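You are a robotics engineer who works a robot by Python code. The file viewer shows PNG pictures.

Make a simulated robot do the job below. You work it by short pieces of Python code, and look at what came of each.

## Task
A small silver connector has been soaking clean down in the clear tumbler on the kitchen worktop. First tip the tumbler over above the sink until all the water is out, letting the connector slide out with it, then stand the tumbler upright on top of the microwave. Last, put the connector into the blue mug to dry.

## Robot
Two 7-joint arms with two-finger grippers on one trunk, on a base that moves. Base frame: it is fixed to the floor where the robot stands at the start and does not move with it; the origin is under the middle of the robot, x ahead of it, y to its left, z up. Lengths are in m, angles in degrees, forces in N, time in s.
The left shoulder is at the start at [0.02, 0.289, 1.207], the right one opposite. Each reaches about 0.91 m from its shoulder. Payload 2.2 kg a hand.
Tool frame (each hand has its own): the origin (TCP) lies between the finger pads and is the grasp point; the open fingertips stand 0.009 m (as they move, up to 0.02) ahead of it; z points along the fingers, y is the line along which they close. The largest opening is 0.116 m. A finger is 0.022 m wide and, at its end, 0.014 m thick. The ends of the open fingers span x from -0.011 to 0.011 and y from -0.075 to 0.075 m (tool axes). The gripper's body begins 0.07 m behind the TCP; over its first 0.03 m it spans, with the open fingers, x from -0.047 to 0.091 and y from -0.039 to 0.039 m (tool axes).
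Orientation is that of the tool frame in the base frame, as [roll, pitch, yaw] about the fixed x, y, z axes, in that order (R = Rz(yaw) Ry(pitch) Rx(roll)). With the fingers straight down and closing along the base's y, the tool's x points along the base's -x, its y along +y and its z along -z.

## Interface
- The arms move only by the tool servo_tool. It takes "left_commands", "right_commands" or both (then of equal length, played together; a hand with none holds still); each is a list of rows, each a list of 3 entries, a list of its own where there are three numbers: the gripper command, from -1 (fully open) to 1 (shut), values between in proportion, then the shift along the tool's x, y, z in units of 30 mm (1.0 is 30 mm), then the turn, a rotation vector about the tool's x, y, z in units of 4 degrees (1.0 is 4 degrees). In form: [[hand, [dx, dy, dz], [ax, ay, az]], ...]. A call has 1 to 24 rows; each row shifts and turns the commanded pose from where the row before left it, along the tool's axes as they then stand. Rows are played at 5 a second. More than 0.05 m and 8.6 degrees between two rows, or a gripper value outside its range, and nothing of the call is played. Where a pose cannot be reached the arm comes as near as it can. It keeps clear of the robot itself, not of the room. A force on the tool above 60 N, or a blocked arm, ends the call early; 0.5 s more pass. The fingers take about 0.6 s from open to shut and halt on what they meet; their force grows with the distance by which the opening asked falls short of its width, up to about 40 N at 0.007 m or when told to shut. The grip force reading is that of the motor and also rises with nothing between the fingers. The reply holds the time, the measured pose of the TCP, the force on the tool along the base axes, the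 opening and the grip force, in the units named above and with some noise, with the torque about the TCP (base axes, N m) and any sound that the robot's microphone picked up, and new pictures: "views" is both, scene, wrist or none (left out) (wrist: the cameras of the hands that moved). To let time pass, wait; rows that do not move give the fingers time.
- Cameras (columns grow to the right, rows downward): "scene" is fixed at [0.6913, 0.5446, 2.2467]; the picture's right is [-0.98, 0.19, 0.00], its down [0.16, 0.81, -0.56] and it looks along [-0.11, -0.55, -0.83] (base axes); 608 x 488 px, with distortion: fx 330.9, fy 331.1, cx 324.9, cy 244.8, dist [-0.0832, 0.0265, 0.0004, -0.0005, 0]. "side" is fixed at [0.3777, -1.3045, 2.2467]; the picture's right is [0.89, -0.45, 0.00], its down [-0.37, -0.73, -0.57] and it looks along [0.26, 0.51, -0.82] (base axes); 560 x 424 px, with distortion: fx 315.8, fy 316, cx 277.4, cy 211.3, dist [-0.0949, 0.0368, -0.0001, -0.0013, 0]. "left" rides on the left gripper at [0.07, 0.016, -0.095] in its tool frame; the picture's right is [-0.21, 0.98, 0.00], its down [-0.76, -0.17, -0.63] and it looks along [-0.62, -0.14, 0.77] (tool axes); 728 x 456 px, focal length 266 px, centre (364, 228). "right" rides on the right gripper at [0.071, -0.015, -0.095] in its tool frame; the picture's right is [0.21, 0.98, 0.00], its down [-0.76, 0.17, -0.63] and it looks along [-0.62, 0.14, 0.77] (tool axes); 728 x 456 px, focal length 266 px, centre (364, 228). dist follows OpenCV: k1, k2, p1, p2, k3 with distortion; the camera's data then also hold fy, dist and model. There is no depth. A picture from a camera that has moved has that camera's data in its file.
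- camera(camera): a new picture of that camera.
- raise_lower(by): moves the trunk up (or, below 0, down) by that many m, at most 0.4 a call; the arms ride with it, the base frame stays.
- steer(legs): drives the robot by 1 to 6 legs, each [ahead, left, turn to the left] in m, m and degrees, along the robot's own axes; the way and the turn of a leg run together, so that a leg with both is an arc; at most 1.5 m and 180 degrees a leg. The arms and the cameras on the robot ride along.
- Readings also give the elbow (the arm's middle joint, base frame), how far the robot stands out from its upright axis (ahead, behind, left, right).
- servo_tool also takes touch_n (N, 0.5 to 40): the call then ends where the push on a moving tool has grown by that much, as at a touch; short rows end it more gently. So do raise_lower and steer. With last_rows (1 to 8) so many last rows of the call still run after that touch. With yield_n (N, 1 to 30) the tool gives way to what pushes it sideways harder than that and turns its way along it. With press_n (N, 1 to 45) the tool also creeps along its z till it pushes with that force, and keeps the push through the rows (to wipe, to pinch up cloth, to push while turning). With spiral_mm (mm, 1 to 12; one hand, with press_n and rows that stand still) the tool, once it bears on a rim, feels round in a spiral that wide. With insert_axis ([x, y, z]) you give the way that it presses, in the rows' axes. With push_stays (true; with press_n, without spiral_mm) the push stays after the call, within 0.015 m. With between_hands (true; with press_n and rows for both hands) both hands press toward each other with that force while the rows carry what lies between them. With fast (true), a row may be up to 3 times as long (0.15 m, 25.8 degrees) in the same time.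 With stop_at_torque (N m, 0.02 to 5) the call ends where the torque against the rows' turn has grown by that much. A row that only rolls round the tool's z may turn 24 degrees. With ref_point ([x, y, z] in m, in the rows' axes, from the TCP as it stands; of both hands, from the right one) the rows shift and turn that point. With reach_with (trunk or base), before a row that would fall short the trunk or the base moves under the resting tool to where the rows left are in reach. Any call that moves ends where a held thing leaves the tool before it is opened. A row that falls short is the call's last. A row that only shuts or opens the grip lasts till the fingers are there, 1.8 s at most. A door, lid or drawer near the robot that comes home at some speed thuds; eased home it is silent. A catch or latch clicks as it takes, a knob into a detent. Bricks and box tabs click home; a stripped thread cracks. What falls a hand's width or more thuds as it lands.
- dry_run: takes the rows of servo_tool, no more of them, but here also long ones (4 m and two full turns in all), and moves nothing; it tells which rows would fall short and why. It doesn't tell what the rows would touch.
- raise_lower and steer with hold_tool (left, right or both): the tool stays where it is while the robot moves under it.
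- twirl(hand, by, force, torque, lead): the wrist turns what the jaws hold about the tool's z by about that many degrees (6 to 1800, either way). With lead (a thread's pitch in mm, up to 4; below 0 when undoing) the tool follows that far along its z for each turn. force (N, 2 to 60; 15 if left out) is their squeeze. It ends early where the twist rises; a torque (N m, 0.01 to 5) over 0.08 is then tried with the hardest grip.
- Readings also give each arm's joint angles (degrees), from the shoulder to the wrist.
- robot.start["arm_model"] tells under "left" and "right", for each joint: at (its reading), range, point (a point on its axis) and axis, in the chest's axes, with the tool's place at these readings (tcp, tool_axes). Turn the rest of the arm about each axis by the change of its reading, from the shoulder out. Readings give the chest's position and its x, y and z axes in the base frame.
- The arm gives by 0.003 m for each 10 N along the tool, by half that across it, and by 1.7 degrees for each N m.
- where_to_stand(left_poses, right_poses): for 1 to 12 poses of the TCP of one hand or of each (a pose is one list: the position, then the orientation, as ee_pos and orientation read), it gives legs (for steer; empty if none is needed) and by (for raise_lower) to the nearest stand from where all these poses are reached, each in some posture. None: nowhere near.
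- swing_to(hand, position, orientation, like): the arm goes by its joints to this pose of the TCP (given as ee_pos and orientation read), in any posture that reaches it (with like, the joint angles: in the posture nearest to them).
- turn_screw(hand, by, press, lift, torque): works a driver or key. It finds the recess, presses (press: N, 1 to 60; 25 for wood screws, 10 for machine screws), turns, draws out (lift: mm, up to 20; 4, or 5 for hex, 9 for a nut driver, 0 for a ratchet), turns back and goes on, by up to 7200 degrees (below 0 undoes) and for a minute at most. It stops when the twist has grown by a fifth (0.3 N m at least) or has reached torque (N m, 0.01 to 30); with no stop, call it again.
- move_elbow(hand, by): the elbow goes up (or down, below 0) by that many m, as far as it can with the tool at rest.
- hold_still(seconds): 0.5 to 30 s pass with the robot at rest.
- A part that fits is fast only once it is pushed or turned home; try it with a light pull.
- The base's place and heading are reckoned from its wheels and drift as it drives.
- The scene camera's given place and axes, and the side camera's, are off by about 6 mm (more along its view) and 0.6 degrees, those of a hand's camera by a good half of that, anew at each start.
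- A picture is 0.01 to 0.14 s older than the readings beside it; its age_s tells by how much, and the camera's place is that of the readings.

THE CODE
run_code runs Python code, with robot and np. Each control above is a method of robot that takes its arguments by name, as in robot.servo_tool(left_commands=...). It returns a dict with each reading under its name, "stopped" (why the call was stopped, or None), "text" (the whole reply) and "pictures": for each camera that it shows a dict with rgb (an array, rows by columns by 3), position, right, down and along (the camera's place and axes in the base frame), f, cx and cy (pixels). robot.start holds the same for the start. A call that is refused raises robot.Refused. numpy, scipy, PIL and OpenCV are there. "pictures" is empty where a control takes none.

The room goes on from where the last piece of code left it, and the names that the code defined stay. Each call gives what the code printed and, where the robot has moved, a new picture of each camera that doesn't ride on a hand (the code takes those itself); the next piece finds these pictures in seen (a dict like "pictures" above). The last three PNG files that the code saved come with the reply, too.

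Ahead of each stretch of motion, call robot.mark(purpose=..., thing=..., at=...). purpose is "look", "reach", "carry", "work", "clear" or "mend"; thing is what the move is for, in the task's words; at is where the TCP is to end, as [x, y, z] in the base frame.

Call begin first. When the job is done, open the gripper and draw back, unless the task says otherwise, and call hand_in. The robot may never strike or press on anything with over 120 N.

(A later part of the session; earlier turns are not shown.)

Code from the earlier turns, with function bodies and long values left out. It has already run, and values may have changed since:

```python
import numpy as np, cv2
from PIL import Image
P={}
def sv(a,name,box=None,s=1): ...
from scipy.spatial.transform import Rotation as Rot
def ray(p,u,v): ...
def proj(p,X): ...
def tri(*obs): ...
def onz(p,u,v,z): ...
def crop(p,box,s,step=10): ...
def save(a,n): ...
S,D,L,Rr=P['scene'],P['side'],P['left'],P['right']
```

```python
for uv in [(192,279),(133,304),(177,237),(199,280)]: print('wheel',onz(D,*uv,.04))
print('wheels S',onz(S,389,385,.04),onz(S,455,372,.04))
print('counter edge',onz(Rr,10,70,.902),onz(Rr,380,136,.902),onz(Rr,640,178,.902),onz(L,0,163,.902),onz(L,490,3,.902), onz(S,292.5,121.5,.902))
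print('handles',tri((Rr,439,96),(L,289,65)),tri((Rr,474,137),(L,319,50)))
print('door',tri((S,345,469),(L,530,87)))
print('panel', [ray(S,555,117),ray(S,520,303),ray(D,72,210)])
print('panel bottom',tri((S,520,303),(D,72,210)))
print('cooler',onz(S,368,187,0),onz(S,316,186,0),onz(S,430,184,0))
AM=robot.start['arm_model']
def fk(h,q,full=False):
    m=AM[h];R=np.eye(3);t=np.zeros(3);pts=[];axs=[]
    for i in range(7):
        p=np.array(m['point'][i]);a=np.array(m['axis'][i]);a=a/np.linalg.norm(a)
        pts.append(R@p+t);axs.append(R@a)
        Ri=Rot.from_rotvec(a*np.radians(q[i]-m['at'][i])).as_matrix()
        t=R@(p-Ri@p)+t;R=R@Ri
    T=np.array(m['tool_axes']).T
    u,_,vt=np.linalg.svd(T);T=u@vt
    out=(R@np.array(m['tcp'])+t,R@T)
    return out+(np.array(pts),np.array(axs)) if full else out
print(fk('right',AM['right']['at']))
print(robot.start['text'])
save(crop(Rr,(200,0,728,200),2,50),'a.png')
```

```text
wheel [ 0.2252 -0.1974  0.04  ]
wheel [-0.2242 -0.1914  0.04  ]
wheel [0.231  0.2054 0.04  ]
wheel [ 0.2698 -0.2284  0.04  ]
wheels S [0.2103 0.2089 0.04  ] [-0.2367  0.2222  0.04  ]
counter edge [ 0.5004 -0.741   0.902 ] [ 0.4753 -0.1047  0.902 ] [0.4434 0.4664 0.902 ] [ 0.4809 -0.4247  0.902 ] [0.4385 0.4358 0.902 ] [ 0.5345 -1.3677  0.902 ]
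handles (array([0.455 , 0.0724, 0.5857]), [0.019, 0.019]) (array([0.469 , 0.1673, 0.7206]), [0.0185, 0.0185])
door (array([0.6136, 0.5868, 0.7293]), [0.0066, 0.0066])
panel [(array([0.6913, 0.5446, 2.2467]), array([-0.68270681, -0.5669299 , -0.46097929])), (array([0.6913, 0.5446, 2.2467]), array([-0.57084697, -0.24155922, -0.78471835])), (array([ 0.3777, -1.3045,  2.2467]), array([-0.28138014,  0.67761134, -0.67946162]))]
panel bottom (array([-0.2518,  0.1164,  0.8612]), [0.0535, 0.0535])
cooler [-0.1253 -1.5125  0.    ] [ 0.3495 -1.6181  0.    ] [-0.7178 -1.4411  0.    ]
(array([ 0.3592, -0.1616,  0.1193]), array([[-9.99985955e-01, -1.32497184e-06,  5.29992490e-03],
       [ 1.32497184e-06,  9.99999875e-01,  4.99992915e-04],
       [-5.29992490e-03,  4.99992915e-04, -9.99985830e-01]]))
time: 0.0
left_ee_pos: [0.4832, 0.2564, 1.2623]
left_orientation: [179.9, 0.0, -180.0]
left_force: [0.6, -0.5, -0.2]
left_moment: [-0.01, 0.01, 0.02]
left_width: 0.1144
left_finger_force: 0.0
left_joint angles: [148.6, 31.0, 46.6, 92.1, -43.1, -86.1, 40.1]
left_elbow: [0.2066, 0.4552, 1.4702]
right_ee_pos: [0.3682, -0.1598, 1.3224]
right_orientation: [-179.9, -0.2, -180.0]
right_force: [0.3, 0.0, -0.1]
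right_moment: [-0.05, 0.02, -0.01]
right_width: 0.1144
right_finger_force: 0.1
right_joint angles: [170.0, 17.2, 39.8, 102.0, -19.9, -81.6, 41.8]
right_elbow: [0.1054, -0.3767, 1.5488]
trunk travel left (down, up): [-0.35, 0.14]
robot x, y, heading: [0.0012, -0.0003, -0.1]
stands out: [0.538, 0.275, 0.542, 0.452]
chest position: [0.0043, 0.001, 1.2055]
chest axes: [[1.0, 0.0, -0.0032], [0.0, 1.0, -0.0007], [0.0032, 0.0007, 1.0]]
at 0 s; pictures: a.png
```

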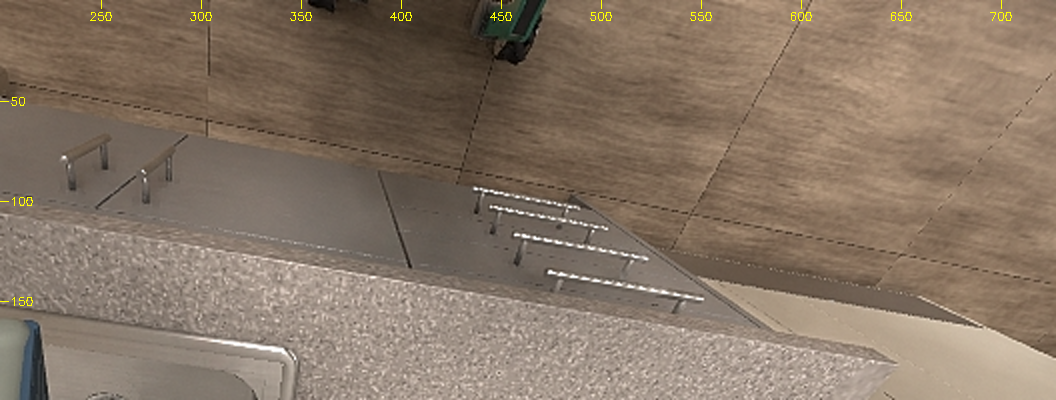

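```python
from scipy.optimize import least_squares
def ori(yaw,pitch,roll=0):
    a,p=np.radians([yaw,pitch])
    z=np.array([np.cos(p)*np.cos(a),np.cos(p)*np.sin(a),-np.sin(p)])
    x=np.array([np.sin(p)*np.cos(a),np.sin(p)*np.sin(a),np.cos(p)])
    return np.stack([x,np.cross(z,x),z],1)@Rot.from_euler('z',roll,degrees=True).as_matrix()
def eul(R): return Rot.from_matrix(R).as_euler('xyz',degrees=True)
def mat(e): return Rot.from_euler('xyz',e,degrees=True).as_matrix()
def ik(h,p,R,q0,chest,w=2e-5):
    lo,hi=np.array(AM[h]['range']).T
    q0=np.clip(q0,lo+1,hi-1)
    def f(q):
        pp,RR=fk(h,q)
        return np.r_[pp+chest-p,0.2*Rot.from_matrix(RR@R.T).as_rotvec(),w*(q-q0)]
    s=least_squares(f,q0,bounds=(lo,hi),x_scale=50)
    return s.x,np.linalg.norm(s.fun[:6])
def show(h,q,chest,e=0):
    pp,RR,pts,ax=fk(h,q,True)
    print(np.round(q).astype(int),'err %.4f'%e,'elbow',(pts[3]+chest).round(2),'wrist',(pts[5]+chest).round(3))
ch=np.array([0.134,-0.279,1.2055])
th=15
Rg=ori(40,th);pg=np.array([0.753,-0.015,0.96])
aT=np.array([np.cos(np.radians(th)),0,-np.sin(np.radians(th))])
for q0 in [[60,30,0,70,0,20,-138],[100,50,40,60,-20,20,-138],[100,50,40,60,150,-20,42],[100,50,40,60,-150,-20,42],[60,30,0,70,90,-20,130],[60,30,0,70,-90,20,-50]]:
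    q,e=ik('right',pg,Rg,np.array(q0,float),ch);show('right',q,ch,e)
for y,p,r in [(45,30,-120),(45,30,-140),(45,30,-160),(45,30,-180),(45,20,-150),(45,35,-150)]:
    a=ori(y,p,r)@aT;print(y,p,r,'tilt',np.degrees(np.arccos(a[2])).round(),'dir',np.degrees(np.arctan2(a[1],a[0])).round())
Rp=ori(45,28,-150);pp=np.array([0.82,-0.36,0.845])
for q0 in [[60,30,0,70,0,20,0],[100,50,40,60,-20,20,100],[100,50,40,60,150,-20,-100],[100,50,40,60,-150,-20,-100],[60,30,0,70,90,-20,0],[60,30,0,70,-90,20,-150]]:
    q,e=ik('right',pp,Rp,np.array(q0,float),ch);show('right',q,ch,e)
```

```text
[  94  -23   35   51  -44   21 -172] err 0.0573 elbow [ 0.48 -0.41  1.2 ] wrist [ 0.656 -0.191  1.019]
[  46  -21  133   54 -164  -25 -172] err 0.0285 elbow [ 0.4  -0.42  0.99] wrist [ 0.627 -0.166  1.016]
[ 74 -15  77  56  -4  33  96] err 0.0001 elbow [ 0.48 -0.44  1.11] wrist [ 0.599 -0.144  1.014]
[  91  -23   52   55 -164  -31  -67] err 0.0219 elbow [ 0.48 -0.4   1.19] wrist [ 0.6   -0.132  1.038]
[  45  -22  126   55  164  -28 -139] err 0.0095 elbow [ 0.4  -0.41  0.99] wrist [ 0.593 -0.138  1.006]
[  91  -23   52   55 -164  -31  -67] err 0.0219 elbow [ 0.48 -0.4   1.19] wrist [ 0.6   -0.132  1.038]
45 30 -120 tilt 107.0 dir 164.0
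45 30 -140 tilt 121.0 dir 179.0
45 30 -160 tilt 131.0 dir -161.0
45 30 -180 tilt 135.0 dir -135.0
45 20 -150 tilt 134.0 dir -177.0
45 35 -150 tilt 122.0 dir -170.0
[ 78  24  65  71 -40   6 -19] err 0.0000 elbow [ 0.48 -0.69  1.12] wrist [ 0.69  -0.49   0.942]
[ 96   4  20  71 -59  31  41] err 0.0000 elbow [ 0.52 -0.58  1.22] wrist [ 0.69  -0.49   0.942]
[  66   26   86   71   54    8 -129] err 0.0001 elbow [ 0.46 -0.7   1.07] wrist [ 0.69  -0.49   0.943]
[ 103  -21    4   75 -164  -27 -172] err 0.1045 elbow [ 0.49 -0.43  1.25] wrist [ 0.657 -0.369  0.968]
[ 73  25  73  71   3   4 -69] err 0.0000 elbow [ 0.48 -0.7   1.1 ] wrist [ 0.69  -0.49   0.943]
[ 103  -21    4   75 -164  -27 -172] err 0.1045 elbow [ 0.49 -0.43  1.25] wrist [ 0.657 -0.369  0.968]
at 0 s; pictures: none, as the robot has not moved
```

```python
from scipy.spatial.transform import Slerp
def rows_from(p0,R0,poses,grip):
    rows=[];p,R=np.array(p0,float),R0
    for i,(pn,Rn) in enumerate(poses):
        g=grip[i] if hasattr(grip,'__len__') else grip
        d=R.T@(np.array(pn)-p)/0.03; w=Rot.from_matrix(R.T@Rn).as_rotvec(degrees=True)/4
        rows.append([float(g),[float(x) for x in d],[float(x) for x in w]]);p,R=np.array(pn),Rn
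    return rows
def seg(a,b,n):
    a=np.array(a,float);b=np.array(b,float)
    return [a+(b-a)*(i+1)/n for i in range(n)]
def toP(l): return [(v[:3],ori(*v[3:])) for v in l]
def sim(h,q,poses,ch,every=4):
    q=np.array(q,float)
    for i,(p,R) in enumerate(poses):
        q,e=ik(h,p,R,q,ch)
        if i%every==every-1 or e>0.003: show(h,q,ch,e)
    return q
st=robot.start
for by in (-0.18,):
  off=np.array([0.13,by,0]);ch=np.array(st['chest position'])+off
  p0=np.array(st['right_ee_pos'])+off
  for r0 in (-180,180):
    print('r0',r0)
    K=[np.r_[p0,0,90,r0],[0.66,-0.08,1.0,33,15,0],[0.753,-0.015,0.96,33,15,0],[0.753,-0.05,1.02,33,15,0],[0.78,-0.33,0.99,40,15,0],[0.81,-0.38,0.88,45,22,-60],[0.82,-0.36,0.845,45,25,-150],[0.76,-0.38,0.97,20,15,-60],[0.68,-0.6,1.25,-10,15,0],[0.84,-0.96,1.23,-30,15,0]]
    path=[]
    for a,b,n in zip(K[:-1],K[1:],[24,4,4,4,8,8,8,8,8]): path+=seg(a,b,n)
    sim('right',st['right_joint angles'],toP(path),ch)
    sub=toP(path[3::4])
    rows=rows_from(p0,mat(st['right_orientation']),sub,-1)
    try: print(robot.dry_run(right_commands=rows)['text'])
    except robot.Refused as e: print(e)
```

```text
r0 -180
[170  11  39 110 -24 -60  71] err 0.0000 elbow [ 0.24 -0.52  1.56] wrist [ 0.48  -0.301  1.471]
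[170   2  37 117 -29 -37 104] err 0.0000 elbow [ 0.24 -0.46  1.56] wrist [ 0.466 -0.27   1.403]
[170 -13  32 121 -39 -10 146] err 0.0000 elbow [ 0.24 -0.37  1.55] wrist [ 0.458 -0.246  1.326]
[162 -23  32 122  18  18 119] err 0.0000 elbow [ 0.28 -0.31  1.51] wrist [ 0.459 -0.226  1.241]
[141 -20  34 118  19  45 134] err 0.0000 elbow [ 0.38 -0.33  1.45] wrist [ 0.47  -0.208  1.15 ]
[117 -14  36 107   4  63 153] err 0.0000 elbow [ 0.47 -0.36  1.34] wrist [ 0.492 -0.189  1.054]
[104 -21  33  77   4  46 151] err 0.0000 elbow [ 0.48 -0.32  1.27] wrist [ 0.585 -0.124  1.014]
[114 -15  35  87   4  46 151] err 0.0000 elbow [ 0.48 -0.36  1.33] wrist [ 0.585 -0.159  1.074]
[113  23  25  99 -50  41 171] err 0.0000 elbow [ 0.48 -0.6   1.31] wrist [ 0.626 -0.459  1.044]
[108  17  16  90 -60  44 155] err 0.0000 elbow [ 0.49 -0.57  1.29] wrist [ 0.65  -0.488  1.001]
[102  12   8  79 -67  47 138] err 0.0000 elbow [ 0.51 -0.54  1.25] wrist [ 0.674 -0.516  0.958]
[100   5   1  76 -62  51  97] err 0.0000 elbow [ 0.51 -0.5   1.24] wrist [ 0.68  -0.505  0.945]
[ 97  -2  -7  72 -56  54  58] err 0.0000 elbow [ 0.52 -0.46  1.22] wrist [ 0.687 -0.493  0.933]
[108   7   7  93 -40  53  78] err 0.0000 elbow [ 0.5  -0.51  1.29] wrist [ 0.625 -0.475  0.979]
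[113  21  21 109 -22  57  96] err 0.0000 elbow [ 0.48 -0.59  1.32] wrist [ 0.572 -0.449  1.024]
[137  40  20 126  -2  53 106] err 0.0000 elbow [ 0.36 -0.7   1.4 ] wrist [ 0.52  -0.508  1.164]
[168  52  13 129  29  49 109] err 0.0000 elbow [ 0.23 -0.75  1.43] wrist [ 0.482 -0.565  1.304]
[159  55   8 101  28  33 104] err 0.0000 elbow [ 0.25 -0.76  1.39] wrist [ 0.572 -0.711  1.294]
[131  44   5  54  43   8 106] err 0.0000 elbow [ 0.37 -0.72  1.36] wrist [ 0.666 -0.86   1.284]
right hand would fall short: row 5, 6, 7, 8, 9, 15, 16, 17, 18, 19 (row 5: joint 5, 7 at its end (1 is at the shoulder); short by 0.054 m and 22.0 degrees; another posture of the arm reaches the last pose; with reach_with the robot looks for a place from which the rows are in reach)
r0 180
[163  18  48 110 -35 -65  21] err 0.0000 elbow [ 0.27 -0.56  1.54] wrist [ 0.48  -0.301  1.471]
[158  14  51 117 -55 -49   5] err 0.0000 elbow [ 0.3  -0.54  1.53] wrist [ 0.466 -0.27   1.403]
[155   6  47 121 -84 -33   0] err 0.0000 elbow [ 0.32 -0.48  1.53] wrist [ 0.458 -0.246  1.326]
[ 145   -1   46  122 -128  -37    6] err 0.0000 elbow [ 0.38 -0.44  1.49] wrist [ 0.459 -0.226  1.241]
[ 134  -11   40  118 -158  -49    0] err 0.0000 elbow [ 0.42 -0.38  1.44] wrist [ 0.47  -0.208  1.15 ]
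[ 121   -7   44  113 -164  -58  -24] err 0.0053 elbow [ 0.47 -0.4   1.37] wrist [ 0.478 -0.194  1.106]
[ 128  -23   33  110 -164  -58  -12] err 0.0140 elbow [ 0.42 -0.31  1.39] wrist [ 0.478 -0.179  1.084]
[ 124  -23   34  106 -164  -61  -23] err 0.0218 elbow [ 0.44 -0.31  1.37] wrist [ 0.481 -0.166  1.065]
[ 120  -23   33  100 -164  -57  -26] err 0.0222 elbow [ 0.45 -0.31  1.35] wrist [ 0.505 -0.15   1.056]
[ 116  -23   33   92 -164  -53  -29] err 0.0223 elbow [ 0.46 -0.31  1.33] wrist [ 0.53  -0.134  1.048]
[ 111  -23   33   85 -164  -49  -33] err 0.0222 elbow [ 0.47 -0.31  1.3 ] wrist [ 0.554 -0.119  1.039]
[ 106  -23   34   76 -164  -45  -37] err 0.0218 elbow [ 0.47 -0.31  1.27] wrist [ 0.579 -0.104  1.03 ]
[ 110  -23   33   79 -164  -45  -34] err 0.0212 elbow [ 0.47 -0.31  1.29] wrist [ 0.578 -0.112  1.043]
[ 113  -23   32   82 -164  -45  -31] err 0.0210 elbow [ 0.46 -0.31  1.31] wrist [ 0.577 -0.12   1.057]
[ 116  -23   31   84 -164  -45  -29] err 0.0211 elbow [ 0.46 -0.31  1.33] wrist [ 0.577 -0.128  1.071]
[ 119  -23   30   86 -164  -44  -27] err 0.0214 elbow [ 0.45 -0.31  1.34] wrist [ 0.576 -0.136  1.085]
[  35    0  143   94 -164  -46 -172] err 0.0132 elbow [ 0.38 -0.45  0.92] wrist [ 0.606 -0.247  1.068]
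[  42   37  132   99 -133  -27 -172] err 0.0000 elbow [ 0.37 -0.67  0.99] wrist [ 0.626 -0.459  1.044]
[  65   45   94   90 -145   -6 -172] err 0.0000 elbow [ 0.4  -0.7   1.09] wrist [ 0.65  -0.488  1.001]
[  76   41   73   78 -164    6 -172] err 0.0132 elbow [ 0.43 -0.68  1.13] wrist [ 0.683 -0.517  0.97 ]
[  84   37   62   76 -164    7 -172] err 0.0340 elbow [ 0.45 -0.67  1.16] wrist [ 0.696 -0.509  0.986]
[  91   32   52   76 -164    6 -172] err 0.0543 elbow [ 0.47 -0.64  1.19] wrist [ 0.705 -0.494  1.002]
[  97   27   43   76 -164    4 -172] err 0.0738 elbow [ 0.49 -0.61  1.22] wrist [ 0.711 -0.472  1.015]
[ 101   20   34   76 -164   -1 -172] err 0.0917 elbow [ 0.5  -0.58  1.25] wrist [ 0.71  -0.444  1.024]
[ 105   12   26   78 -164   -7 -172] err 0.1074 elbow [ 0.5  -0.53  1.27] wrist [ 0.703 -0.412  1.025]
[ 106    3   19   79 -164  -15 -172] err 0.1201 elbow [ 0.51 -0.48  1.28] wrist [ 0.689 -0.379  1.015]
[ 106   -6   11   81 -164  -24 -172] err 0.1291 elbow [ 0.51 -0.42  1.28] wrist [ 0.671 -0.352  0.993]
[ 104  -16    1   81 -164  -34 -172] err 0.1339 elbow [ 0.5  -0.37  1.26] wrist [ 0.651 -0.336  0.962]
[ 108   -5   12   84 -164  -28 -172] err 0.1217 elbow [ 0.5  -0.43  1.29] wrist [ 0.66  -0.353  1.001]
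[ 109    6   21   87 -164  -24 -172] err 0.1072 elbow [ 0.5  -0.49  1.3 ] wrist [ 0.663 -0.377  1.027]
[ 109   16   30   90 -164  -23 -172] err 0.0919 elbow [ 0.49 -0.55  1.3 ] wrist [ 0.659 -0.402  1.044]
[ 106   26   39   94 -164  -23 -172] err 0.0770 elbow [ 0.48 -0.61  1.28] wrist [ 0.651 -0.424  1.053]
[ 101   35   50   97 -164  -25 -172] err 0.0634 elbow [ 0.46 -0.66  1.25] wrist [ 0.638 -0.441  1.057]
[  92   43   63  101 -164  -29 -172] err 0.0519 elbow [ 0.44 -0.69  1.2 ] wrist [ 0.623 -0.452  1.059]
[  80   48   79  104 -164  -33 -172] err 0.0429 elbow [ 0.41 -0.72  1.16] wrist [ 0.607 -0.458  1.061]
[  65   50   99  108 -164  -37 -172] err 0.0369 elbow [ 0.39 -0.73  1.1 ] wrist [ 0.592 -0.46   1.064]
[  54   52  115  113 -164  -43 -172] err 0.0259 elbow [ 0.36 -0.74  1.07] wrist [ 0.571 -0.477  1.086]
[  42   51  132  118 -164  -50 -172] err 0.0161 elbow [ 0.33 -0.74  1.04] wrist [ 0.551 -0.49   1.11 ]
[  34   47  147  123 -164  -57 -172] err 0.0079 elbow [ 0.32 -0.72  1.01] wrist [ 0.535 -0.5    1.136]
[  37   51  147  126 -164  -63 -160] err 0.0028 elbow [ 0.32 -0.74  1.03] wrist [ 0.521 -0.51   1.166]
[  57   67  147  129 -149  -78 -124] err 0.0000 elbow [ 0.3  -0.8   1.14] wrist [ 0.482 -0.565  1.304]
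[  57   71  146  101 -148  -59 -133] err 0.0000 elbow [ 0.28 -0.81  1.15] wrist [ 0.572 -0.712  1.294]
[  73   56  142   54 -147  -42 -157] err 0.0000 elbow [ 0.37 -0.76  1.17] wrist [ 0.666 -0.86   1.284]
right hand would fall short: row 6, 7, 8, 9, 10, 11, 12, 13, 14, 15, 16, 17 (row 6: joint 5 at its end (1 is at the shoulder); short by 0.044 m and 21.0 degrees; another posture of the arm reaches the last pose; with reach_with the robot looks for a place from which the rows are in reach)
at 0 s; pictures: scene, side
```

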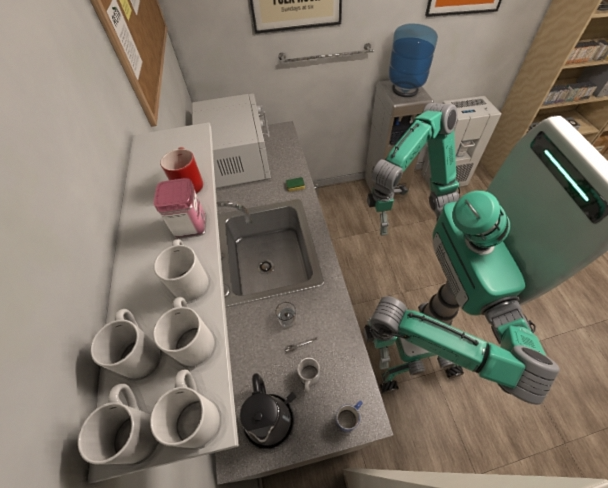

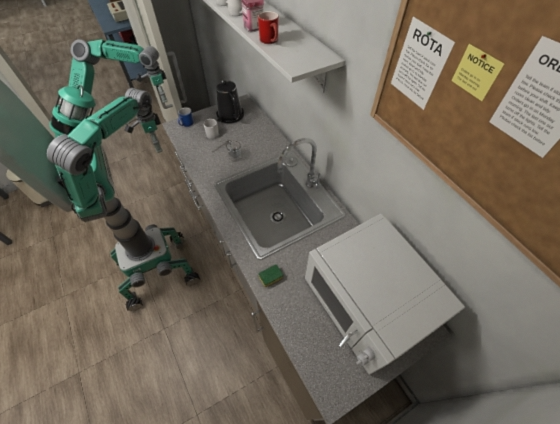

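```python
off=np.array([0.13,-0.22,0]);ch=np.array(st['chest position'])+off
Rg=ori(35,15);pg=np.array([0.753,-0.015,0.96])
pre=pg-0.11*Rg[:,2]+[0,0,0.025]
print(pre)
q0=np.array(st['right_joint angles'])
for seed in ([85,0,65,95,0,45,115],[100,-5,50,100,0,50,130]):
    q1,e=ik('right',pre,Rg,np.array(seed,float),ch);show('right',q1,ch,e)
    for t in np.linspace(0,1,9):
        q=q0+(q1-q0)*t;p,R,pts,ax=fk('right',q,True);print('  ',(p+ch).round(3),R[:,2].round(2),(pts[5]+ch).round(2),(pts[3]+ch).round(2))
    K=[np.r_[pre,35,15,0],[0.753,-0.015,0.96,35,15,0],[0.753,-0.05,1.02,35,15,0],[0.78,-0.33,0.99,40,15,0],[0.81,-0.38,0.88,45,22,-60],[0.82,-0.36,0.845,45,25,-150],[0.76,-0.38,0.97,20,15,-60],[0.68,-0.6,1.25,-10,15,0],[0.84,-0.96,1.23,-30,15,0]]
    path=[]
    for a,b,n in zip(K[:-1],K[1:],[4,4,4,8,8,8,8,8]): path+=seg(a,b,n)
    sim('right',q1,toP(path),ch)
```

```text
[ 0.66596359 -0.07594355  1.01347009]
[ 92   3  65 101   1  60 110] err 0.0000 elbow [ 0.52 -0.5   1.21] wrist [ 0.502 -0.191  1.067]
   [ 0.494 -0.381  1.325] [ 0.01  0.   -1.  ] [ 0.49 -0.38  1.53] [ 0.23 -0.6   1.55]
   [ 0.54  -0.307  1.273] [ 0.04  0.23 -0.97] [ 0.53 -0.35  1.47] [ 0.29 -0.58  1.53]
   [ 0.573 -0.236  1.228] [ 0.08  0.45 -0.89] [ 0.56 -0.33  1.41] [ 0.34 -0.57  1.51]
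   [ 0.599 -0.171  1.19 ] [ 0.12  0.63 -0.76] [ 0.57 -0.3   1.35] [ 0.39 -0.56  1.47]
   [ 0.62  -0.119  1.159] [ 0.2   0.77 -0.61] [ 0.58 -0.28  1.28] [ 0.44 -0.55  1.43]
   [ 0.639 -0.082  1.129] [ 0.32  0.83 -0.45] [ 0.57 -0.26  1.22] [ 0.47 -0.53  1.38]
   [ 0.655 -0.063  1.097] [ 0.48  0.82 -0.33] [ 0.56 -0.23  1.16] [ 0.49 -0.52  1.33]
   [ 0.666 -0.061  1.059] [ 0.64  0.72 -0.26] [ 0.53 -0.21  1.11] [ 0.51 -0.51  1.27]
   [ 0.666 -0.076  1.013] [ 0.79  0.55 -0.26] [ 0.5  -0.19  1.07] [ 0.52 -0.5   1.21]
[ 84  -9  64  70  -2  43 112] err 0.0000 elbow [ 0.5  -0.42  1.16] wrist [ 0.589 -0.13   1.014]
[ 92  -2  65  81   4  45 110] err 0.0000 elbow [ 0.51 -0.47  1.21] wrist [ 0.589 -0.165  1.074]
[ 87  39  68  98 -25  22 115] err 0.0000 elbow [ 0.45 -0.71  1.18] wrist [ 0.626 -0.459  1.044]
[ 84  38  65  90 -44  14 104] err 0.0000 elbow [ 0.45 -0.71  1.16] wrist [ 0.65  -0.488  1.001]
[ 66  39  87  79 -73  -2  87] err 0.0000 elbow [ 0.43 -0.71  1.08] wrist [ 0.674 -0.516  0.958]
[ 62  36  93  76 -86  -6  51] err 0.0000 elbow [ 0.43 -0.7   1.06] wrist [ 0.68  -0.505  0.945]
[ 59  33  97  72 -88  -8   5] err 0.0000 elbow [ 0.43 -0.68  1.04] wrist [ 0.687 -0.493  0.933]
[  28   24  147   93 -145  -34   75] err 0.0000 elbow [ 0.34 -0.64  0.92] wrist [ 0.625 -0.475  0.979]
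[  26   25  147  104 -164  -40  130] err 0.0053 elbow [ 0.32 -0.65  0.92] wrist [ 0.588 -0.461  1.015]
[  27   27  147  107 -164  -43  143] err 0.0157 elbow [ 0.33 -0.66  0.92] wrist [ 0.581 -0.465  1.031]
[  29   32  147  113 -164  -49  157] err 0.0186 elbow [ 0.33 -0.68  0.94] wrist [ 0.568 -0.482  1.07 ]
[  32   36  147  118 -164  -56  171] err 0.0187 elbow [ 0.33 -0.71  0.96] wrist [ 0.553 -0.496  1.107]
[  36   37  147  120 -164  -64  172] err 0.0405 elbow [ 0.35 -0.72  0.98] wrist [ 0.549 -0.497  1.144]
[  43   44  147  119 -152  -65  172] err 0.0753 elbow [ 0.36 -0.75  1.02] wrist [ 0.558 -0.532  1.189]
[  47   57  147  115 -128  -52  172] err 0.1030 elbow [ 0.33 -0.8   1.08] wrist [ 0.565 -0.613  1.224]
[  49   67  147  113 -111  -42  172] err 0.1231 elbow [ 0.29 -0.84  1.12] wrist [ 0.554 -0.671  1.247]
[ 48  77 147 113 -95 -32 172] err 0.1383 elbow [ 0.24 -0.86  1.16] wrist [ 0.532 -0.719  1.262]
[169  18  -1 131  15  41 153] err 0.0000 elbow [ 0.25 -0.62  1.54] wrist [ 0.482 -0.565  1.304]
[158  29 -10 105   9  30 150] err 0.0000 elbow [ 0.3  -0.69  1.49] wrist [ 0.572 -0.711  1.294]
[135  35 -10  63  12  11 152] err 0.0000 elbow [ 0.38 -0.72  1.4 ] wrist [ 0.666 -0.86   1.284]
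[105  -5  52 101   4  59 128] err 0.0000 elbow [ 0.5  -0.45  1.28] wrist [ 0.502 -0.191  1.067]
   [ 0.494 -0.381  1.325] [ 0.01  0.   -1.  ] [ 0.49 -0.38  1.53] [ 0.23 -0.6   1.55]
   [ 0.541 -0.313  1.276] [ 0.06  0.2  -0.98] [ 0.53 -0.36  1.48] [ 0.28 -0.58  1.54]
   [ 0.579 -0.248  1.231] [ 0.12  0.4  -0.91] [ 0.55 -0.33  1.42] [ 0.33 -0.56  1.52]
   [ 0.61  -0.189  1.191] [ 0.19  0.56 -0.81] [ 0.57 -0.31  1.36] [ 0.37 -0.54  1.49]
   [ 0.634 -0.14   1.155] [ 0.28  0.68 -0.68] [ 0.58 -0.28  1.3 ] [ 0.41 -0.53  1.46]
   [ 0.653 -0.103  1.12 ] [ 0.39  0.75 -0.54] [ 0.57 -0.26  1.23] [ 0.45 -0.51  1.42]
   [ 0.666 -0.08   1.086] [ 0.52  0.74 -0.42] [ 0.56 -0.23  1.17] [ 0.47 -0.49  1.38]
   [ 0.671 -0.071  1.05 ] [ 0.66  0.68 -0.32] [ 0.53 -0.21  1.12] [ 0.49 -0.47  1.33]
   [ 0.666 -0.076  1.013] [ 0.79  0.55 -0.26] [ 0.5  -0.19  1.07] [ 0.5  -0.45  1.28]
[ 93 -15  50  70   1  43 128] err 0.0000 elbow [ 0.5  -0.39  1.21] wrist [ 0.589 -0.13   1.014]
[102  -9  51  81   5  44 128] err 0.0000 elbow [ 0.5  -0.43  1.26] wrist [ 0.589 -0.165  1.074]
[ 98  33  51  98 -37  28 139] err 0.0000 elbow [ 0.47 -0.69  1.23] wrist [ 0.626 -0.459  1.044]
[ 96  31  46  90 -56  25 129] err 0.0000 elbow [ 0.47 -0.68  1.22] wrist [ 0.65  -0.488  1.001]
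[ 93  27  39  79 -76  26 122] err 0.0000 elbow [ 0.48 -0.66  1.2 ] wrist [ 0.674 -0.516  0.958]
[ 94  20  31  76 -73  30  81] err 0.0000 elbow [ 0.5  -0.62  1.21] wrist [ 0.68  -0.505  0.945]
[ 94  13  23  72 -69  34  42] err 0.0000 elbow [ 0.51 -0.58  1.21] wrist [ 0.687 -0.493  0.933]
[100  23  32  93 -36  39  50] err 0.0000 elbow [ 0.49 -0.64  1.24] wrist [ 0.625 -0.475  0.979]
[ 99  33  46 108 -16  52  68] err 0.0000 elbow [ 0.47 -0.69  1.24] wrist [ 0.572 -0.449  1.024]
[114  54  54 126   7  60  76] err 0.0000 elbow [ 0.37 -0.79  1.29] wrist [ 0.52  -0.508  1.164]
[129  69  64 131  33  69  84] err 0.0000 elbow [ 0.28 -0.84  1.3 ] wrist [ 0.483 -0.565  1.304]
[126  73  61 105  32  52  74] err 0.0000 elbow [ 0.26 -0.85  1.27] wrist [ 0.572 -0.711  1.294]
[117  62  58  63  43  31  65] err 0.0000 elbow [ 0.33 -0.82  1.28] wrist [ 0.666 -0.86   1.284]
at 0 s; pictures: none, as the robot has not moved
```

```python
robot.mark(purpose='reach',thing='clear tumbler',at=[0.753,-0.015,0.96])
r=robot.steer(legs=[[0.13,-0.22,0]])
print(r['text'])
P2={c:robot.camera(camera=c)['pictures'][c] for c in ['left','right']}
for c in P2:
    print(c,proj(P2[c],[0.753,-0.016,0.995]))
sv(np.vstack([P2['left']['rgb'],P2['right']['rgb']]),'c.png',None,1.5)
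```

```text
time: 2.5
left_ee_pos: [0.6116, 0.0354, 1.2619]
left_orientation: [179.9, -0.1, -180.0]
left_force: [-0.6, 0.7, 0.5]
left_moment: [0.02, 0.0, -0.01]
left_width: 0.1144
left_finger_force: 0.0
left_joint angles: [148.5, 30.9, 46.7, 92.1, -43.0, -86.1, 40.1]
left_elbow: [0.3372, 0.2389, 1.4712]
right_ee_pos: [0.4963, -0.3801, 1.3225]
right_orientation: [-180.0, -0.2, 179.9]
right_force: [-0.5, 0.2, 0.6]
right_moment: [0.01, 0.03, -0.02]
right_width: 0.1144
right_finger_force: 0.1
right_joint angles: [170.0, 17.2, 39.8, 102.0, -19.9, -81.7, 41.8]
right_elbow: [0.2331, -0.5971, 1.5532]
trunk travel left (down, up): [-0.35, 0.14]
robot x, y, heading: [0.1301, -0.2181, 0.0]
stands out: [0.538, 0.312, 0.54, 0.453]
chest position: [0.1326, -0.2194, 1.2053]
chest axes: [[1.0, -0.0011, -0.003], [0.0011, 1.0, 0.0], [0.003, 0.0, 1.0]]
left [[350.82445383 192.55197429]]
right [[502.44466106 248.75390891]]
at 2 s; pictures: scene, side, c.png
```

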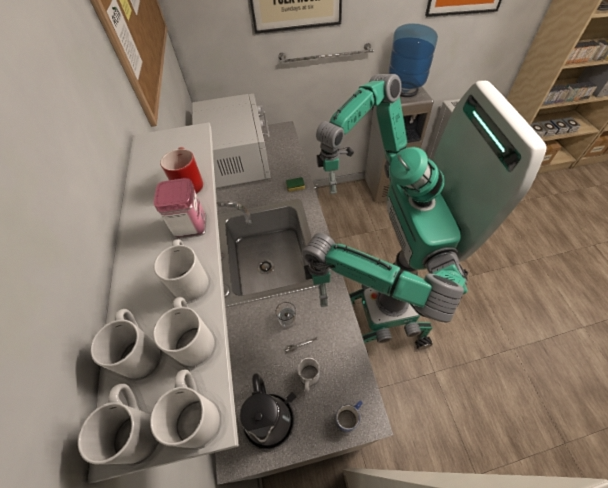

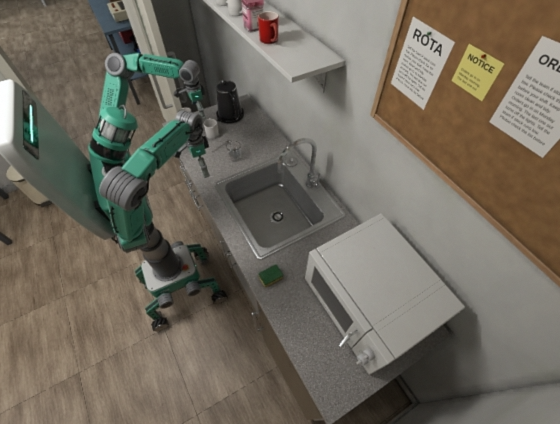

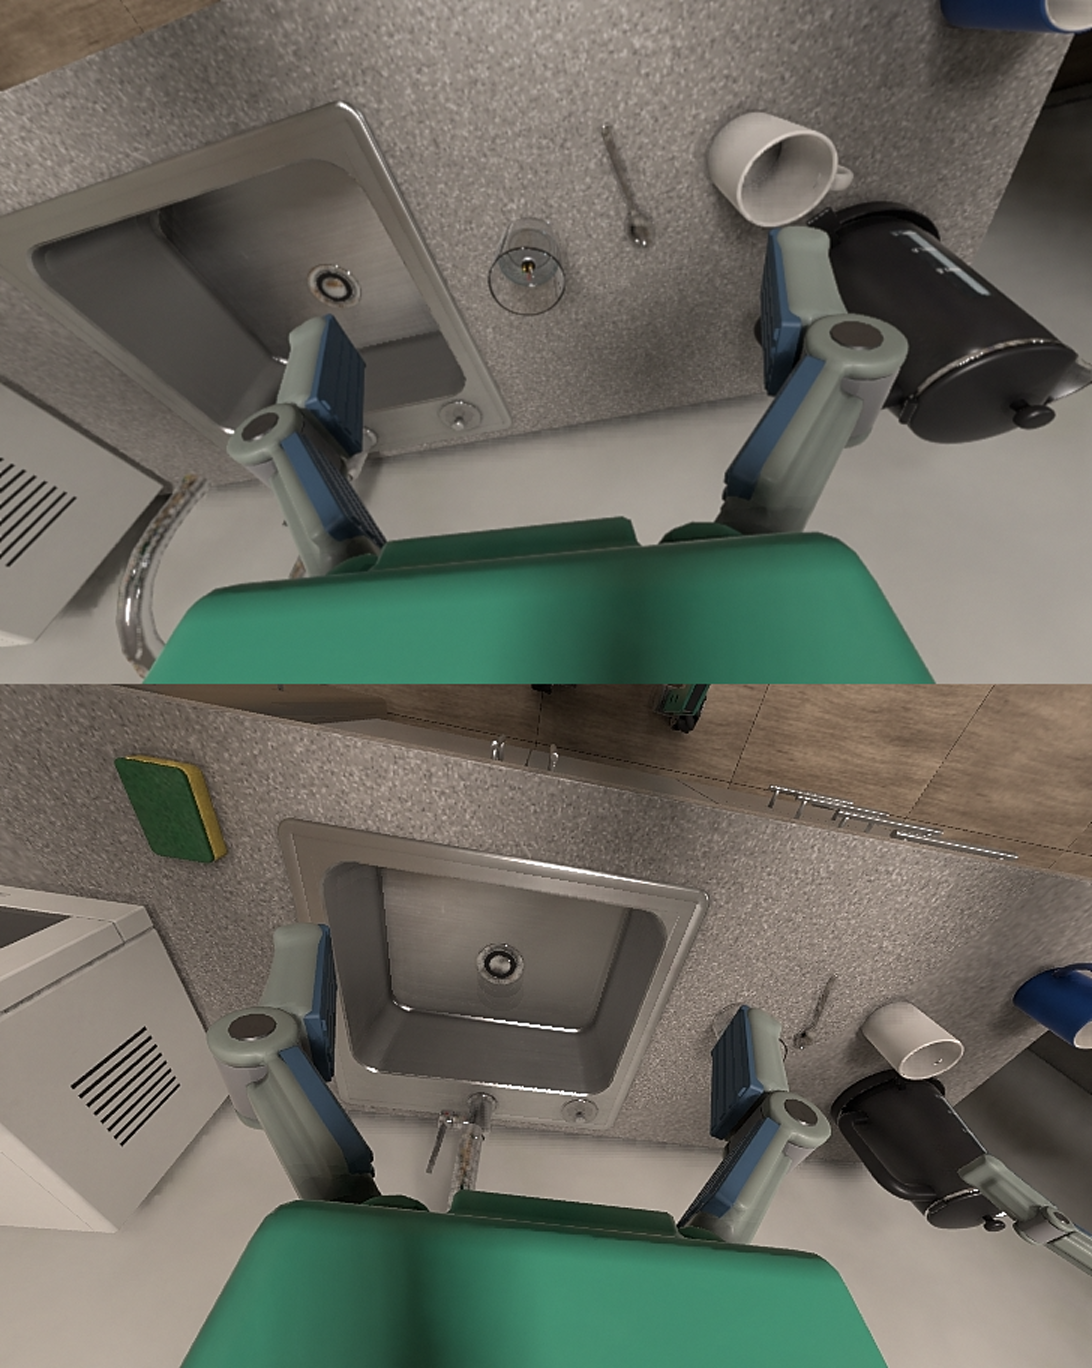

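```python
r=robot.swing_to(hand='right',position=[float(x) for x in pre],orientation=[float(x) for x in eul(Rg)],like=[105,-5,52,101,4,59,128])
print(r['text'])
P3={c:robot.camera(camera=c)['pictures'][c] for c in ['left','right']}
sv(P3['right']['rgb'],'a.png',None,2)
save(crop(P2['left'],(315,135,390,220),10,10),'b.png')
```

```text
time: 6.7
left_ee_pos: [0.6118, 0.038, 1.263]
left_orientation: [-180.0, -0.1, -180.0]
left_force: [0.5, 0.0, 0.6]
left_moment: [0.01, -0.02, -0.03]
left_width: 0.1144
left_finger_force: 0.1
left_joint angles: [148.8, 30.8, 46.8, 92.0, -42.8, -86.4, 40.2]
left_elbow: [0.3339, 0.2347, 1.4708]
right_ee_pos: [0.6656, -0.0757, 1.0136]
right_orientation: [179.4, -74.9, 35.7]
right_force: [-0.2, 0.2, -0.1]
right_moment: [-0.03, 0.0, 0.02]
right_width: 0.1144
right_finger_force: 0.0
right_joint angles: [103.6, -3.1, 54.5, 102.3, 3.6, 60.0, 125.0]
right_elbow: [0.5052, -0.4637, 1.2729]
trunk travel left (down, up): [-0.35, 0.14]
robot x, y, heading: [0.1301, -0.2181, 0.0]
stands out: [0.588, 0.312, 0.543, 0.352]
chest position: [0.1331, -0.2166, 1.2033]
chest axes: [[1.0, -0.0011, -0.0042], [0.0011, 1.0, -0.002], [0.0042, 0.002, 1.0]]
at 7 s; pictures: scene, side, a.png, b.png
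```

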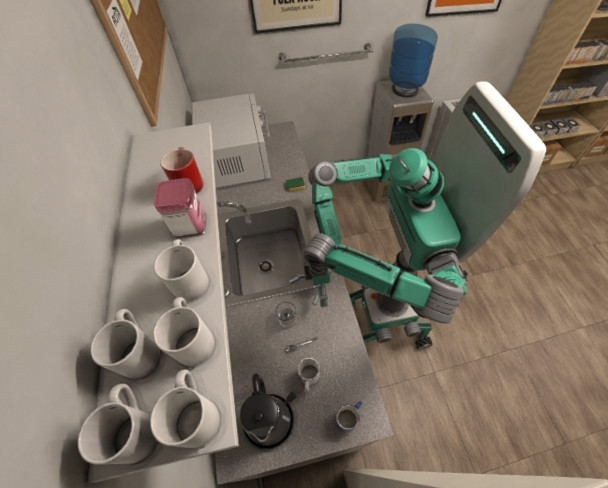

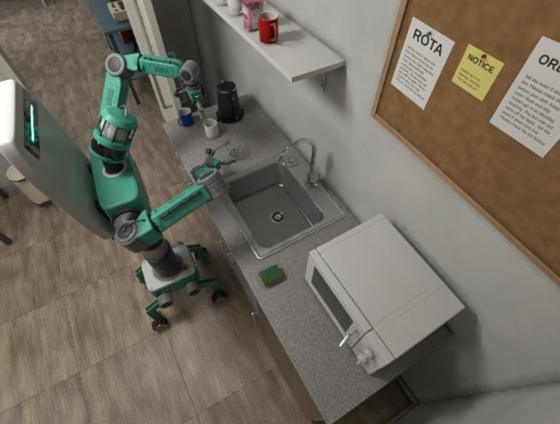

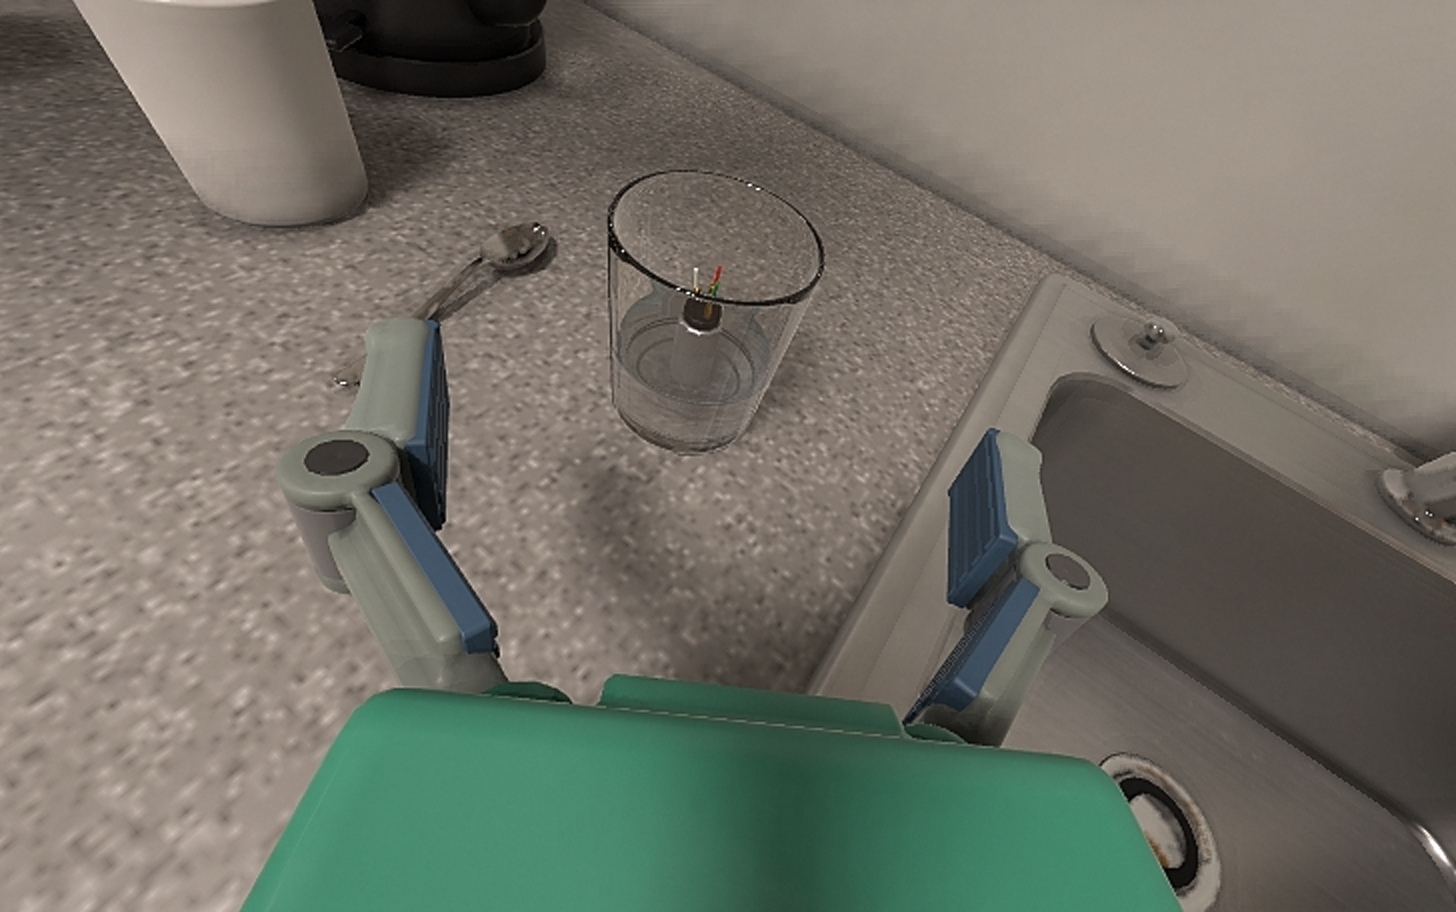

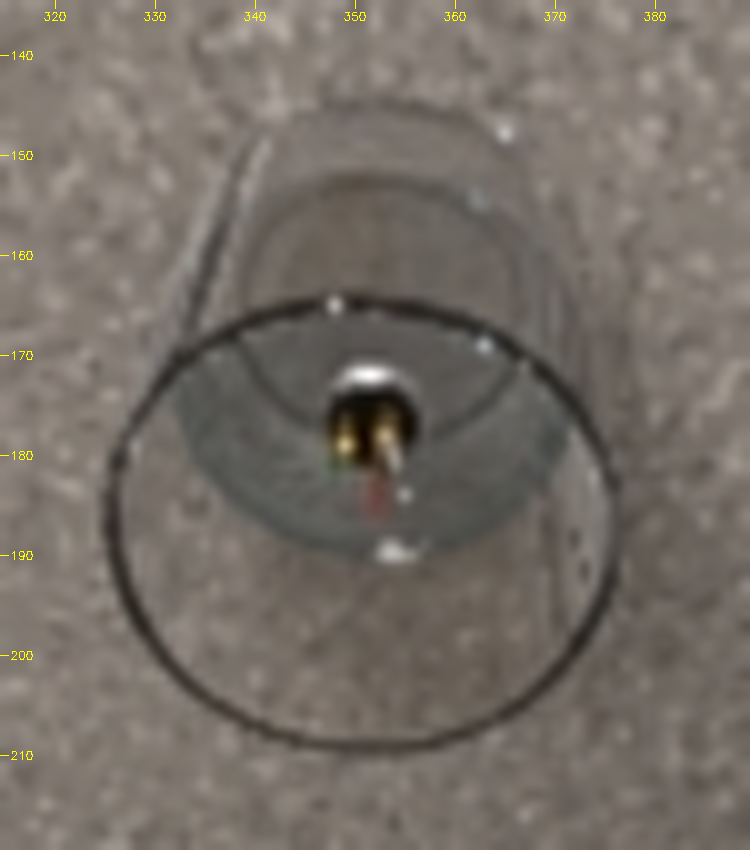

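```python
save(crop(P3['right'],(295,75,425,235),7,10),'a.png')
R3=P3['right'];L2=P2['left']
rimR=[(304.5,113),(312,95),(340,85),(375,92),(400,108),(411.5,130),(400,148),(375,151.5),(345,146),(315,130)]
rimL=[(325.5,186),(332.5,170.5),(350,164.7),(367,171),(376.3,187),(369,203),(351,209.3),(333,203)]
rimR0=[(372,273),(405,271),(389,262),(387,284)]
def fitc(sets,x0):
    def f(x):
        o=[]
        for p,uvs in sets:
            for uv in uvs:
                c,d=ray(p,*uv);X=c+d*(x[2]-c[2])/d[2]
                o.append(np.hypot(X[0]-x[0],X[1]-x[1])-x[3])
        return o
    s=least_squares(f,x0);return s.x.round(4),np.abs(s.fun).max().round(4)
print(fitc([(R3,rimR),(L2,rimL)],[.75,-.015,.995,.038]))
for z in (.99,.995,1.0):
    for p,uvs in [(R3,rimR),(L2,rimL),(Rr,rimR0)]:
        X=np.array([onz(p,*uv,z) for uv in uvs])
        s=least_squares(lambda x:np.hypot(X[:,0]-x[0],X[:,1]-x[1])-x[2],[.75,0,.04]);print(z,s.x.round(4))
print('conn top',tri((R3,351,158),(L2,351.7,176.5)))
print('red tip',tri((R3,360,133),(L2,352,186)))
```

```text
(array([ 0.7434, -0.0139,  1.0007,  0.0385]), np.float64(0.0021))
0.99 [ 0.7592 -0.0051  0.0418]
0.99 [ 0.7485 -0.0154  0.0404]
0.99 [ 0.7617 -0.0136  0.0395]
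0.995 [ 0.7521 -0.0095  0.04  ]
0.995 [ 0.7456 -0.0145  0.0398]
0.995 [ 0.7563 -0.0155  0.039 ]
1.0 [ 0.7451 -0.0138  0.0382]
1.0 [ 0.7428 -0.0135  0.0393]
1.0 [ 0.7509 -0.0174  0.0386]
conn top (array([ 0.7441, -0.014 ,  0.9613]), [0.001, 0.001])
red tip (array([ 0.7492, -0.0139,  0.9833]), [0.0008, 0.0008])
at 7 s; pictures: a.png
```

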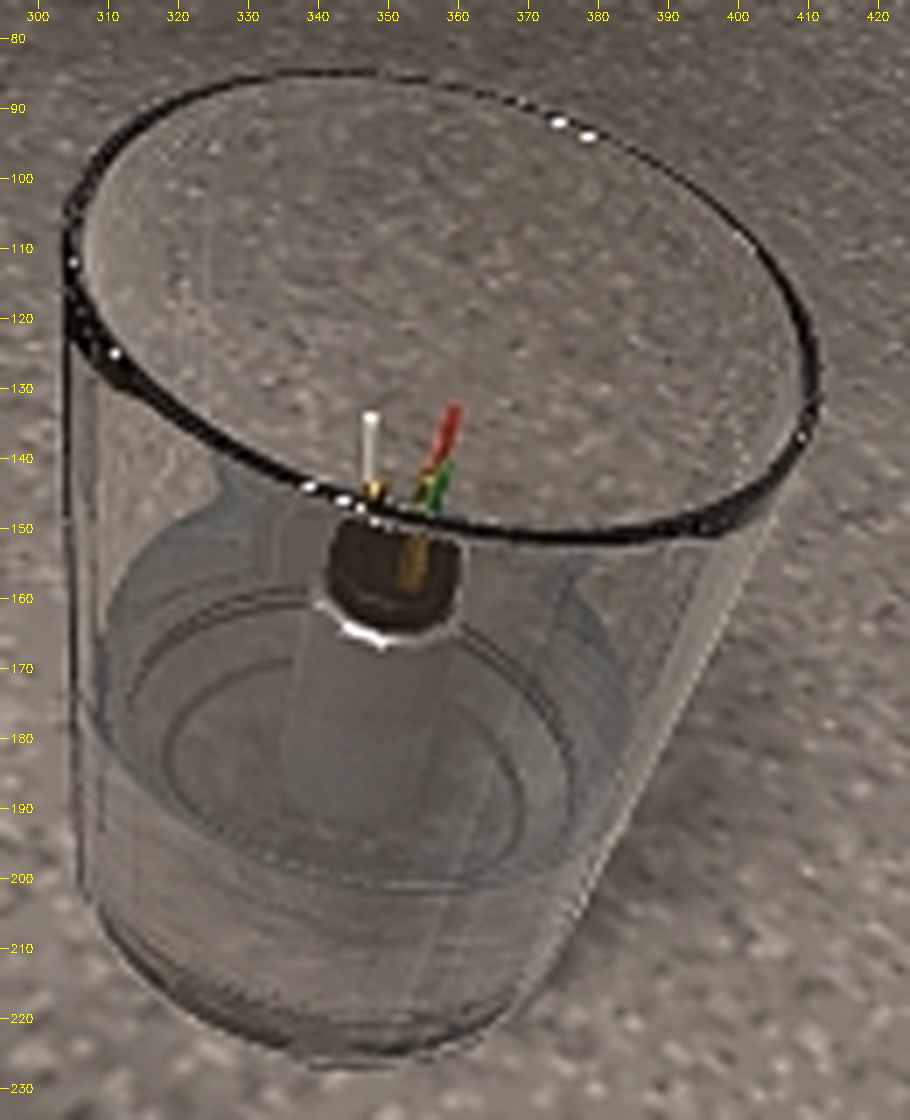

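```python
for z in (.9,.905): print(onz(R3,346,226.5,z),onz(R3,307,204,z),onz(R3,370,218,z))
last=r
def cur(h,r=None):
    r=r or last
    return np.array(r[h+'_ee_pos']),mat(r[h+'_orientation'])
def gw(w): return 1-w/0.058
def brief(r,h):
    print('t',r['time'],'stopped',r['stopped'],{k[len(h)+1:]:r[k] for k in r if k.startswith(h+'_')})
    t=r['text'].split('\n');print([x for x in t if not x.startswith(('left_','right_','time','trunk','robot x','stands','chest'))])
def play(h,poses,grip,**kw):
    global last
    p0,R0=cur(h)
    last=robot.servo_tool(**{h+'_commands':rows_from(p0,R0,poses,grip)},**kw)
    brief(last,h);return last
def ease(a,b,n):
    a=np.array(a,float);b=np.array(b,float)
    return [a+(b-a)*(0.5-0.5*np.cos(np.pi*(i+1)/n)) for i in range(n)]
p0,R0=cur('right')
G=np.array([0.746,-0.0135,0.960,35,15,0])
path=ease(np.r_[p0,35,15,0],G,7)+[G]*5
grip=[-1]*7+[gw(0.09),gw(0.076),gw(0.068),gw(0.068),gw(0.068)]
r=play('right',toP(path),grip,views='wrist')
sv(r['pictures']['right']['rgb'],'a.png',None,2)
```

```text
[ 0.7295 -0.0349  0.9   ] [0.7217 0.0089 0.9   ] [ 0.7552 -0.0448  0.9   ]
[ 0.7263 -0.0367  0.905 ] [0.7187 0.0061 0.905 ] [ 0.7514 -0.0463  0.905 ]
t 10.3 stopped None {'ee_pos': [0.7472, -0.0135, 0.96], 'orientation': [-179.6, -75.0, 34.7], 'force': [-0.2, -0.8, 0.4], 'mean force': [-0.29, -0.17, -0.18], 'moment': [0.0, -0.03, -0.04], 'width': 0.0742, 'finger_force': 37.4, 'joint angles': [92.9, -13.2, 52.3, 72.5, 1.0, 44.7, 125.6], 'elbow': [0.4955, -0.4011, 1.2021]}
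["right joints allow a turn about the tool's z of: [130.0, -40.0]"]
at 10 s; pictures: scene, side, a.png
```

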